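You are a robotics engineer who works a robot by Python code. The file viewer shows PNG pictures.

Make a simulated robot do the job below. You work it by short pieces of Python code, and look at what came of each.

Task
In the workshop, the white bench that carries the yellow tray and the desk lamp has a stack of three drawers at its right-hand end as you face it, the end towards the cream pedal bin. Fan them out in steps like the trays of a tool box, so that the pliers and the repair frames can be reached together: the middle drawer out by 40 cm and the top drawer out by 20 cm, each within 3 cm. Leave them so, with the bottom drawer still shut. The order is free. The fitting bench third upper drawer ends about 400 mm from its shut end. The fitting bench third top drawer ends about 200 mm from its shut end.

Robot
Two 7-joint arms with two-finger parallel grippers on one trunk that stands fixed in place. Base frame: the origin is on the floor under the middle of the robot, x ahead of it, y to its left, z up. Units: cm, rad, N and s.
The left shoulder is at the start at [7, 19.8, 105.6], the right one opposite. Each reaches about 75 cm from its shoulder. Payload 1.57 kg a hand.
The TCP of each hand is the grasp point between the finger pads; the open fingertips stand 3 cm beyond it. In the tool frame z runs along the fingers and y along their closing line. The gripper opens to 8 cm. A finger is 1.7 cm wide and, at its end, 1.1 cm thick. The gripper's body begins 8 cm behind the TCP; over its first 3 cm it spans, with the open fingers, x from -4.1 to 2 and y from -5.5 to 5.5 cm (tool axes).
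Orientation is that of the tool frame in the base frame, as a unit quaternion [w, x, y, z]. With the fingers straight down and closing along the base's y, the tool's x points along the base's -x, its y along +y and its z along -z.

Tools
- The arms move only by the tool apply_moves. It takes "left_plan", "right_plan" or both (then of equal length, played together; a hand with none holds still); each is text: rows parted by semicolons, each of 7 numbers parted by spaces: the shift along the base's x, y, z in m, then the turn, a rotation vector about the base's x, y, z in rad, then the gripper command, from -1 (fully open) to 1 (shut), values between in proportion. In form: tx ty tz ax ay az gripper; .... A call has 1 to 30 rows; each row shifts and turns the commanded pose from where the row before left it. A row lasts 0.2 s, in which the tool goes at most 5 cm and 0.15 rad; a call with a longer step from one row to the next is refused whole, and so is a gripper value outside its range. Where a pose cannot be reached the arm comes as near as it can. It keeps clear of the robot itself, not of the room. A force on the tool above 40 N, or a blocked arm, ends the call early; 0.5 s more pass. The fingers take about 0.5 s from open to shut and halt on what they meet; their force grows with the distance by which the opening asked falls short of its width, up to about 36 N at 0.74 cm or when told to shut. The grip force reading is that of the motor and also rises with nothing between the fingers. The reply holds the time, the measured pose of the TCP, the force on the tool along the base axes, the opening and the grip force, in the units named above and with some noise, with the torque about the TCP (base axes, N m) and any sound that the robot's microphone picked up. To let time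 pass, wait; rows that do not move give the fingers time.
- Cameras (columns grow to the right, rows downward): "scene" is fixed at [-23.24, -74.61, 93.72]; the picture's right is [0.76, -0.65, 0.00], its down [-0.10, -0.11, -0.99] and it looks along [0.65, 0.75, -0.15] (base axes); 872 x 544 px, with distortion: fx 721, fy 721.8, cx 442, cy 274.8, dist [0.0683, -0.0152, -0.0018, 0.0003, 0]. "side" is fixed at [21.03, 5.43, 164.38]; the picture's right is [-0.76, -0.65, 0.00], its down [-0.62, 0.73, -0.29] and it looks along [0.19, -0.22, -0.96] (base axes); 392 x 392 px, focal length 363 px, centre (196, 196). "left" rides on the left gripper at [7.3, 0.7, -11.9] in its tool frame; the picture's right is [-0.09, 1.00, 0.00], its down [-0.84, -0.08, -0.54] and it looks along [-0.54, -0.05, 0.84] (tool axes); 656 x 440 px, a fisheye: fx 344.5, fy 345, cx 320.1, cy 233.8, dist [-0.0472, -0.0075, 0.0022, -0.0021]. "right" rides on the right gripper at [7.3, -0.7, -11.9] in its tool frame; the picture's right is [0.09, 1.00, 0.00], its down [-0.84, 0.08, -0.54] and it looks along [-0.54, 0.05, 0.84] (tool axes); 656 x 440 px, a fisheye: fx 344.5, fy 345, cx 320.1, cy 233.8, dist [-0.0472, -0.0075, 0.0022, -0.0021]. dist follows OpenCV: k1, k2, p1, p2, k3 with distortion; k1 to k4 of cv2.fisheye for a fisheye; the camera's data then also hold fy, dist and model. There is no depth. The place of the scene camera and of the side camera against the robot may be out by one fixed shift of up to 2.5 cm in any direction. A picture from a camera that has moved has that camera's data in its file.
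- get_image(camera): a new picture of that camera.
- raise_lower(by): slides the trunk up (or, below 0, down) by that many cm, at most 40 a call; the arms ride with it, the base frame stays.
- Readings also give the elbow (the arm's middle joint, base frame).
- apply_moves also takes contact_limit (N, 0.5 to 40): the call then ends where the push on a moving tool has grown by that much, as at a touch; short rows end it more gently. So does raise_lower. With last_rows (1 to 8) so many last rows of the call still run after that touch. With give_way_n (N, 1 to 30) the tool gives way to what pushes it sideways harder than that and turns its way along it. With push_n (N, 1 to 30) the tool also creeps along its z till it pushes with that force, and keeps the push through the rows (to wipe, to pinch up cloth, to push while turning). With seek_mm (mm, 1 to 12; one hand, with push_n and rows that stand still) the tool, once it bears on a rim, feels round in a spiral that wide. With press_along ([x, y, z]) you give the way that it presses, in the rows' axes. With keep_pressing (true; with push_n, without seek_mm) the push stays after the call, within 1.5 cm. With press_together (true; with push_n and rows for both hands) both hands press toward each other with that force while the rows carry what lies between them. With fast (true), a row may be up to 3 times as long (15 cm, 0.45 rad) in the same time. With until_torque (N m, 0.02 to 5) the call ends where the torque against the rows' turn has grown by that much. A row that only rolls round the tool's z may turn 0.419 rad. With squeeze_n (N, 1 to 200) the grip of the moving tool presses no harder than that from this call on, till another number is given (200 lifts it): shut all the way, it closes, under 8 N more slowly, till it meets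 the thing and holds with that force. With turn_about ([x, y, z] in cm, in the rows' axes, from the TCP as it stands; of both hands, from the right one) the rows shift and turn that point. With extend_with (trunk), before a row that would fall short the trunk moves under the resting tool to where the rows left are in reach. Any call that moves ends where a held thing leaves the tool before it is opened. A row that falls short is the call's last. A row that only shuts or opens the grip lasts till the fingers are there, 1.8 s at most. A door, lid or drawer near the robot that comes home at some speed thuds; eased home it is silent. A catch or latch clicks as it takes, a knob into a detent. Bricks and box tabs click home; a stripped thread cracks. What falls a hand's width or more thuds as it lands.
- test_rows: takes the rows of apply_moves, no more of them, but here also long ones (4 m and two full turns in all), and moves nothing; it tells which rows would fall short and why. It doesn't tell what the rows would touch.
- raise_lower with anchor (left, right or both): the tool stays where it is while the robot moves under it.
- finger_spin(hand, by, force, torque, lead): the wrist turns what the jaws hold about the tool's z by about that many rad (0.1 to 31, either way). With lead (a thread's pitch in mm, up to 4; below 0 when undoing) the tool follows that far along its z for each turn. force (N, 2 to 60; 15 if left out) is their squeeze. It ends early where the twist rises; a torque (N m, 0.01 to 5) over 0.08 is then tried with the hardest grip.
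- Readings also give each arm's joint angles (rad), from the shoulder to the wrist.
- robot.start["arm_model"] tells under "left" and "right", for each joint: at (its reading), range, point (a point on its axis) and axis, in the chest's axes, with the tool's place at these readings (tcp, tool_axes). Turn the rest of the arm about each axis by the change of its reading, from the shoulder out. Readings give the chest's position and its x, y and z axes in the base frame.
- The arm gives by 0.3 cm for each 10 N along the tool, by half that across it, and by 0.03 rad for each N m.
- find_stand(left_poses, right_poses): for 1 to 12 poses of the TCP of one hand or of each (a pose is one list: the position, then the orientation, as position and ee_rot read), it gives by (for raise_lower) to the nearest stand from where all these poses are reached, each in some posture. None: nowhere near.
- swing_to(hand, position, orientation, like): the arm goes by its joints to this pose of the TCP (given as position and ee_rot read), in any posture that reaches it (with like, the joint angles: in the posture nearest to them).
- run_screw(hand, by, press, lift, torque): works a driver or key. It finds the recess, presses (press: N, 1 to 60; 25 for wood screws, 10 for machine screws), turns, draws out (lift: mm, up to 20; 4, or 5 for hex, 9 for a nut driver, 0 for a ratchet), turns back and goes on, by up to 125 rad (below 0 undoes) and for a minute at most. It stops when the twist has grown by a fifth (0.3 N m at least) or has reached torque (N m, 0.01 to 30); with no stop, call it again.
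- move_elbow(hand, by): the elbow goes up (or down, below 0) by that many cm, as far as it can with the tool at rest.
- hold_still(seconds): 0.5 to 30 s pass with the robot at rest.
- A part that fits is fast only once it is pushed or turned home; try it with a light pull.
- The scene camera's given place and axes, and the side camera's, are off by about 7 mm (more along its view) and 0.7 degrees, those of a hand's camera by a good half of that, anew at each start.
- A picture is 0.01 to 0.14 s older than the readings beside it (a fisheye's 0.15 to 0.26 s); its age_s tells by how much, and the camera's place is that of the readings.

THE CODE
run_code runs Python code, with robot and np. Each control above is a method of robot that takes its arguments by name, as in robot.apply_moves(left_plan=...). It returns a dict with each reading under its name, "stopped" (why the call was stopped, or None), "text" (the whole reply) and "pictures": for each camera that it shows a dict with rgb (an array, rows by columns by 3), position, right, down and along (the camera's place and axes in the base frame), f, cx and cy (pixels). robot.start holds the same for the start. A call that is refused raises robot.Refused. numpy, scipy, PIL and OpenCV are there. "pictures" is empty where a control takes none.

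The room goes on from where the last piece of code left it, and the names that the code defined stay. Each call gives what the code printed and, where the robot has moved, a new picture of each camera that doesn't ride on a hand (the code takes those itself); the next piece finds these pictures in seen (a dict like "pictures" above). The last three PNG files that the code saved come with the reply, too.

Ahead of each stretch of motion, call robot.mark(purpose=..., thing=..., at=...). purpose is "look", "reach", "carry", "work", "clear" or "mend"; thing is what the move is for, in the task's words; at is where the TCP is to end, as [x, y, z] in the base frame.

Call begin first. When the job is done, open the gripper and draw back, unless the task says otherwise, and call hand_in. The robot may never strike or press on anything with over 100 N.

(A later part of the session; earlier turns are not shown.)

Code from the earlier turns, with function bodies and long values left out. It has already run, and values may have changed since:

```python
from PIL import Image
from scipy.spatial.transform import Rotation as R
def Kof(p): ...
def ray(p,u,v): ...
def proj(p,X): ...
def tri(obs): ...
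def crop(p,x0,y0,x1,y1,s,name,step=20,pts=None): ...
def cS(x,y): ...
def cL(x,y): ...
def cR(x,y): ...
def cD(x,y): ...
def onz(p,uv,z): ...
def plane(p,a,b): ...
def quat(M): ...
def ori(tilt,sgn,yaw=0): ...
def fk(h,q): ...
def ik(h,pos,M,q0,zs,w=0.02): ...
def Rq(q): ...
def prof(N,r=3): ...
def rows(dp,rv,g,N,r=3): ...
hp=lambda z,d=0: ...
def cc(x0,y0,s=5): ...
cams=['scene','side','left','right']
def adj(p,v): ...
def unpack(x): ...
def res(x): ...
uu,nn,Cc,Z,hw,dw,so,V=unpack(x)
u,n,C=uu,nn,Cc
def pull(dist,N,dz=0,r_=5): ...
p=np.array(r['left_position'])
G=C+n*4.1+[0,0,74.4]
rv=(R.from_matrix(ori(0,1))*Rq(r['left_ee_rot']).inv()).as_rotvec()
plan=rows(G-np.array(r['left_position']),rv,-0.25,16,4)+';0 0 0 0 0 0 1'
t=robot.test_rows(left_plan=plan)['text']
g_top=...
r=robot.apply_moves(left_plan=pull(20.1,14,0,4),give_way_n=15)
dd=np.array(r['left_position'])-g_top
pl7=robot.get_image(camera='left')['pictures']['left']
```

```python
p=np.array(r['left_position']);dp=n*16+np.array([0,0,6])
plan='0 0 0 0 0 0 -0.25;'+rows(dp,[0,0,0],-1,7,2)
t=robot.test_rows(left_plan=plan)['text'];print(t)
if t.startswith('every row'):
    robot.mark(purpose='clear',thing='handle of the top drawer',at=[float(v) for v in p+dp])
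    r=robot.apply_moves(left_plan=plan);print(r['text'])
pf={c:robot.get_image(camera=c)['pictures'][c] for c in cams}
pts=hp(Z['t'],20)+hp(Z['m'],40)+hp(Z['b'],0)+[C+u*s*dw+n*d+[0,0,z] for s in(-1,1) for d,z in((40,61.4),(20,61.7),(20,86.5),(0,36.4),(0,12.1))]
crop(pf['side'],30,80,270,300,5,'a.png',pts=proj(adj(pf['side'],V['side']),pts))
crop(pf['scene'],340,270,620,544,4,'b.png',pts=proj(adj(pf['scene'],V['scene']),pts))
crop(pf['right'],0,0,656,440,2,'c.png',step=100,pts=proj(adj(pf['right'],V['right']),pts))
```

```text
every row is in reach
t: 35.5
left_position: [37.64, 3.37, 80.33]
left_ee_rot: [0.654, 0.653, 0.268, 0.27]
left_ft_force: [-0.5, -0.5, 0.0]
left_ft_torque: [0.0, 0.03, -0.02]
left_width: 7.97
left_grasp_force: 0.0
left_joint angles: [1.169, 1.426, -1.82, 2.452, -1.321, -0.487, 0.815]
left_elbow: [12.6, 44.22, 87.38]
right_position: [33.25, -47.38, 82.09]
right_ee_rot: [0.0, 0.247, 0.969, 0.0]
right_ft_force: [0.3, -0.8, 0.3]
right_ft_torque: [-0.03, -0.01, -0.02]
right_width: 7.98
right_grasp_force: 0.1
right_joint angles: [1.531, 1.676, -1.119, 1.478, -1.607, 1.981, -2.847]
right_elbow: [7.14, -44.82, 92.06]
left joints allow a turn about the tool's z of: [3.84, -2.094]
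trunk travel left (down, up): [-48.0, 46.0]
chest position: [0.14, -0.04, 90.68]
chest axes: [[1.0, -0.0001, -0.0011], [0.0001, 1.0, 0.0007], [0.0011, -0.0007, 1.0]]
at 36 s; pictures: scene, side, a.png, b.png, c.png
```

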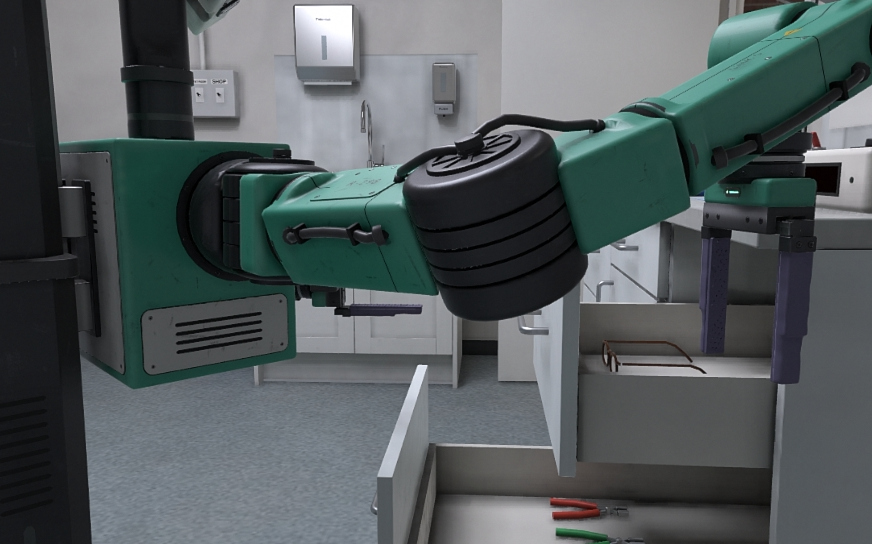

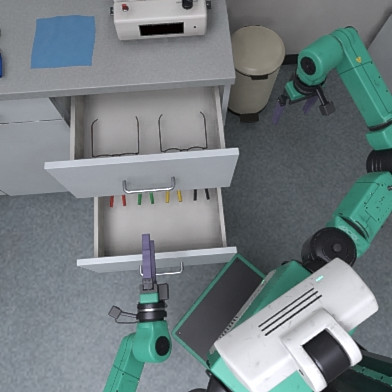

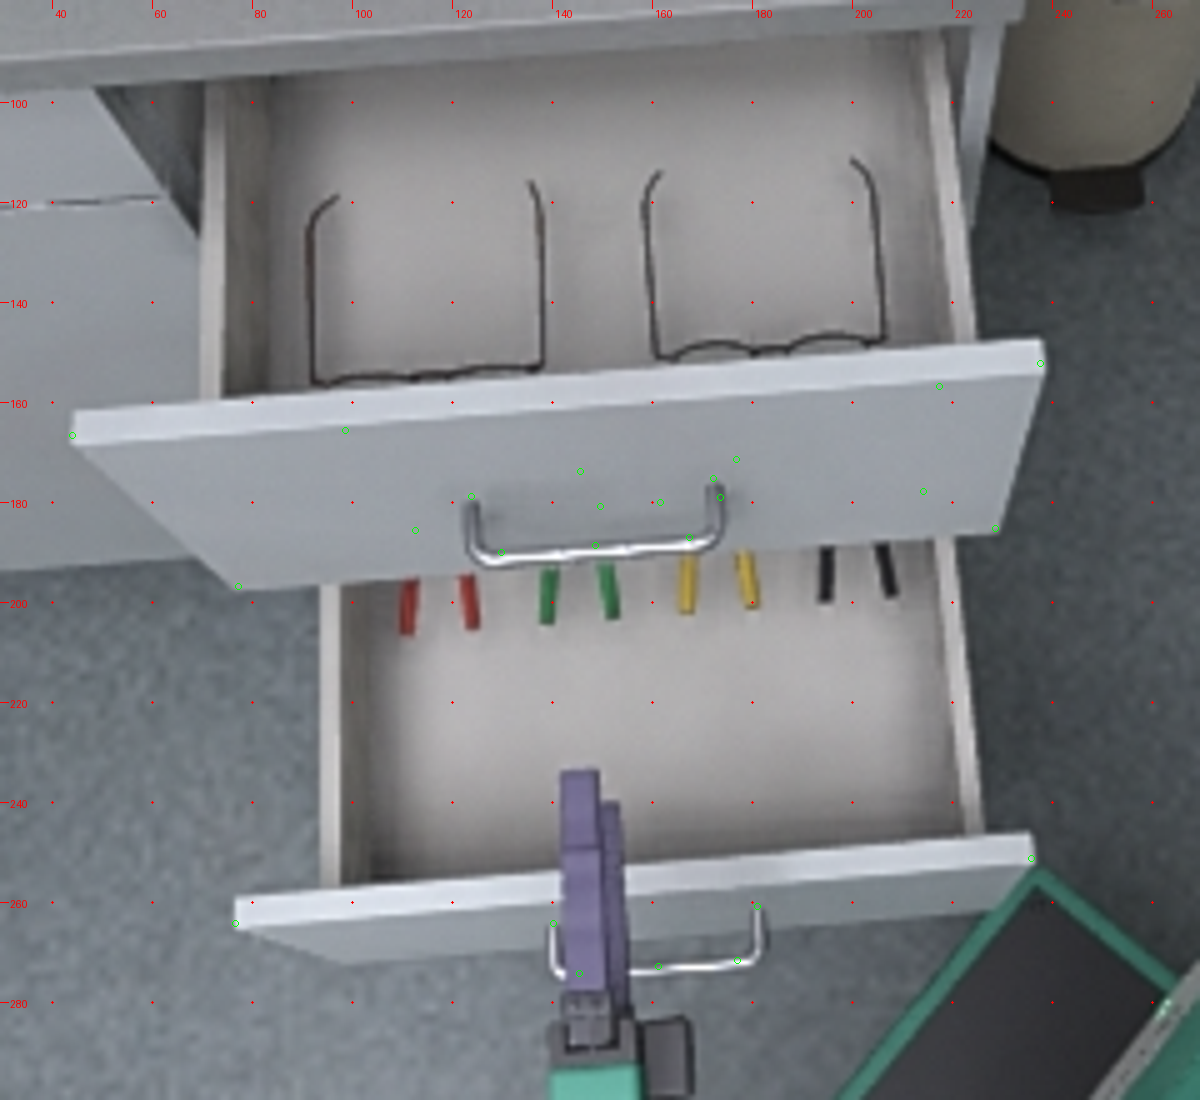

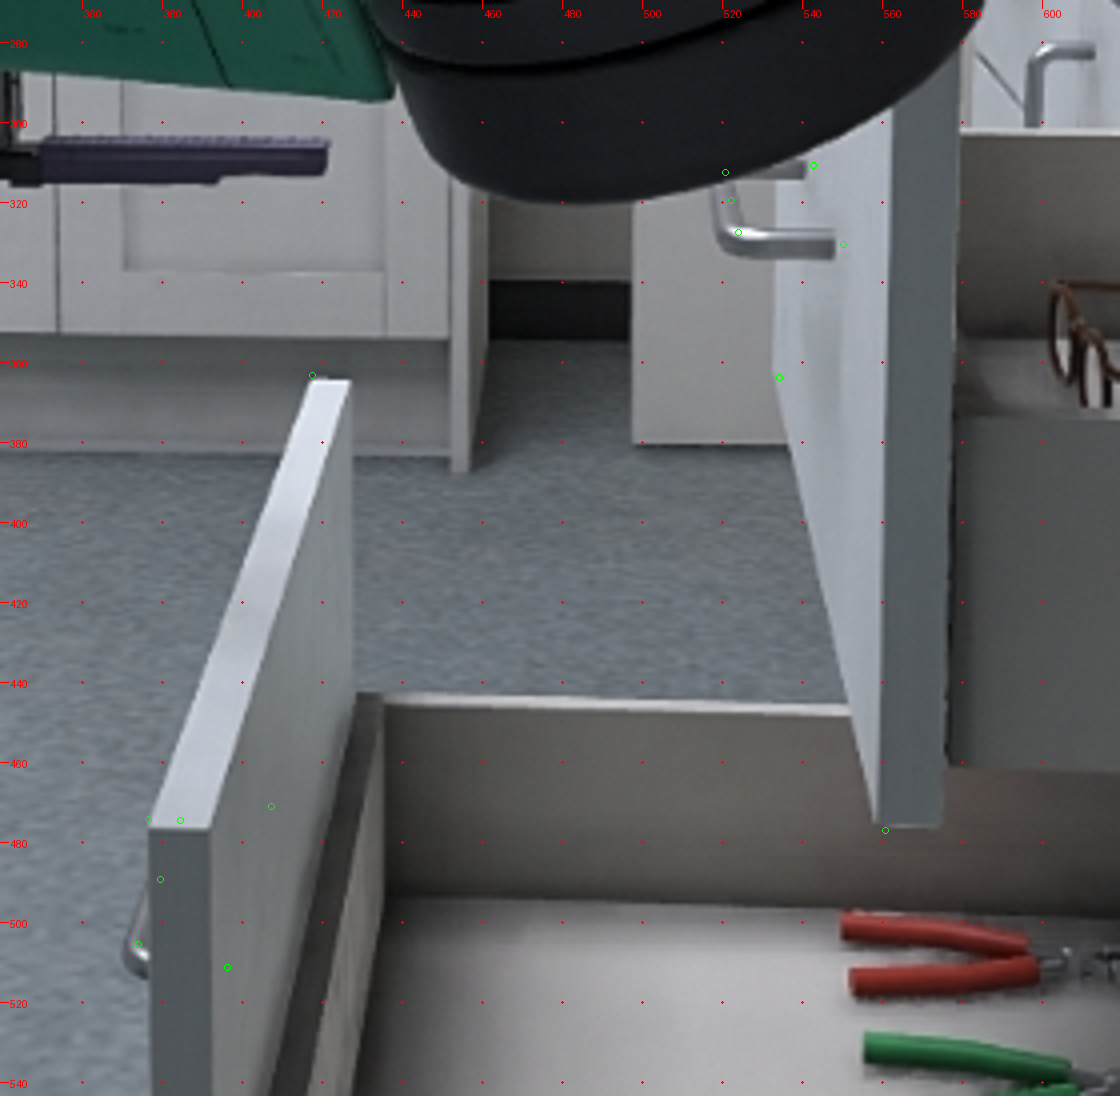

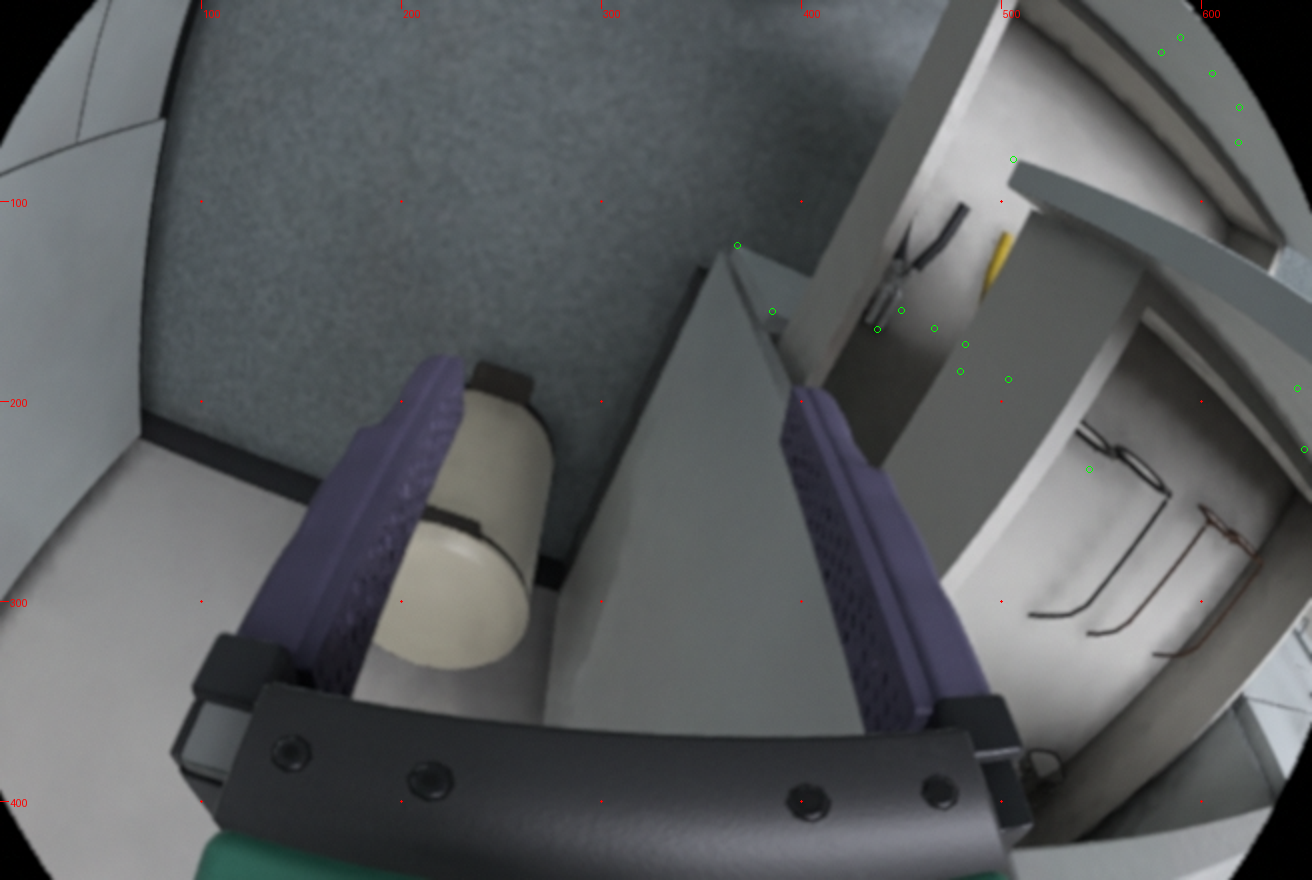

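Request:
hand_in()

```text
Handed in.
```

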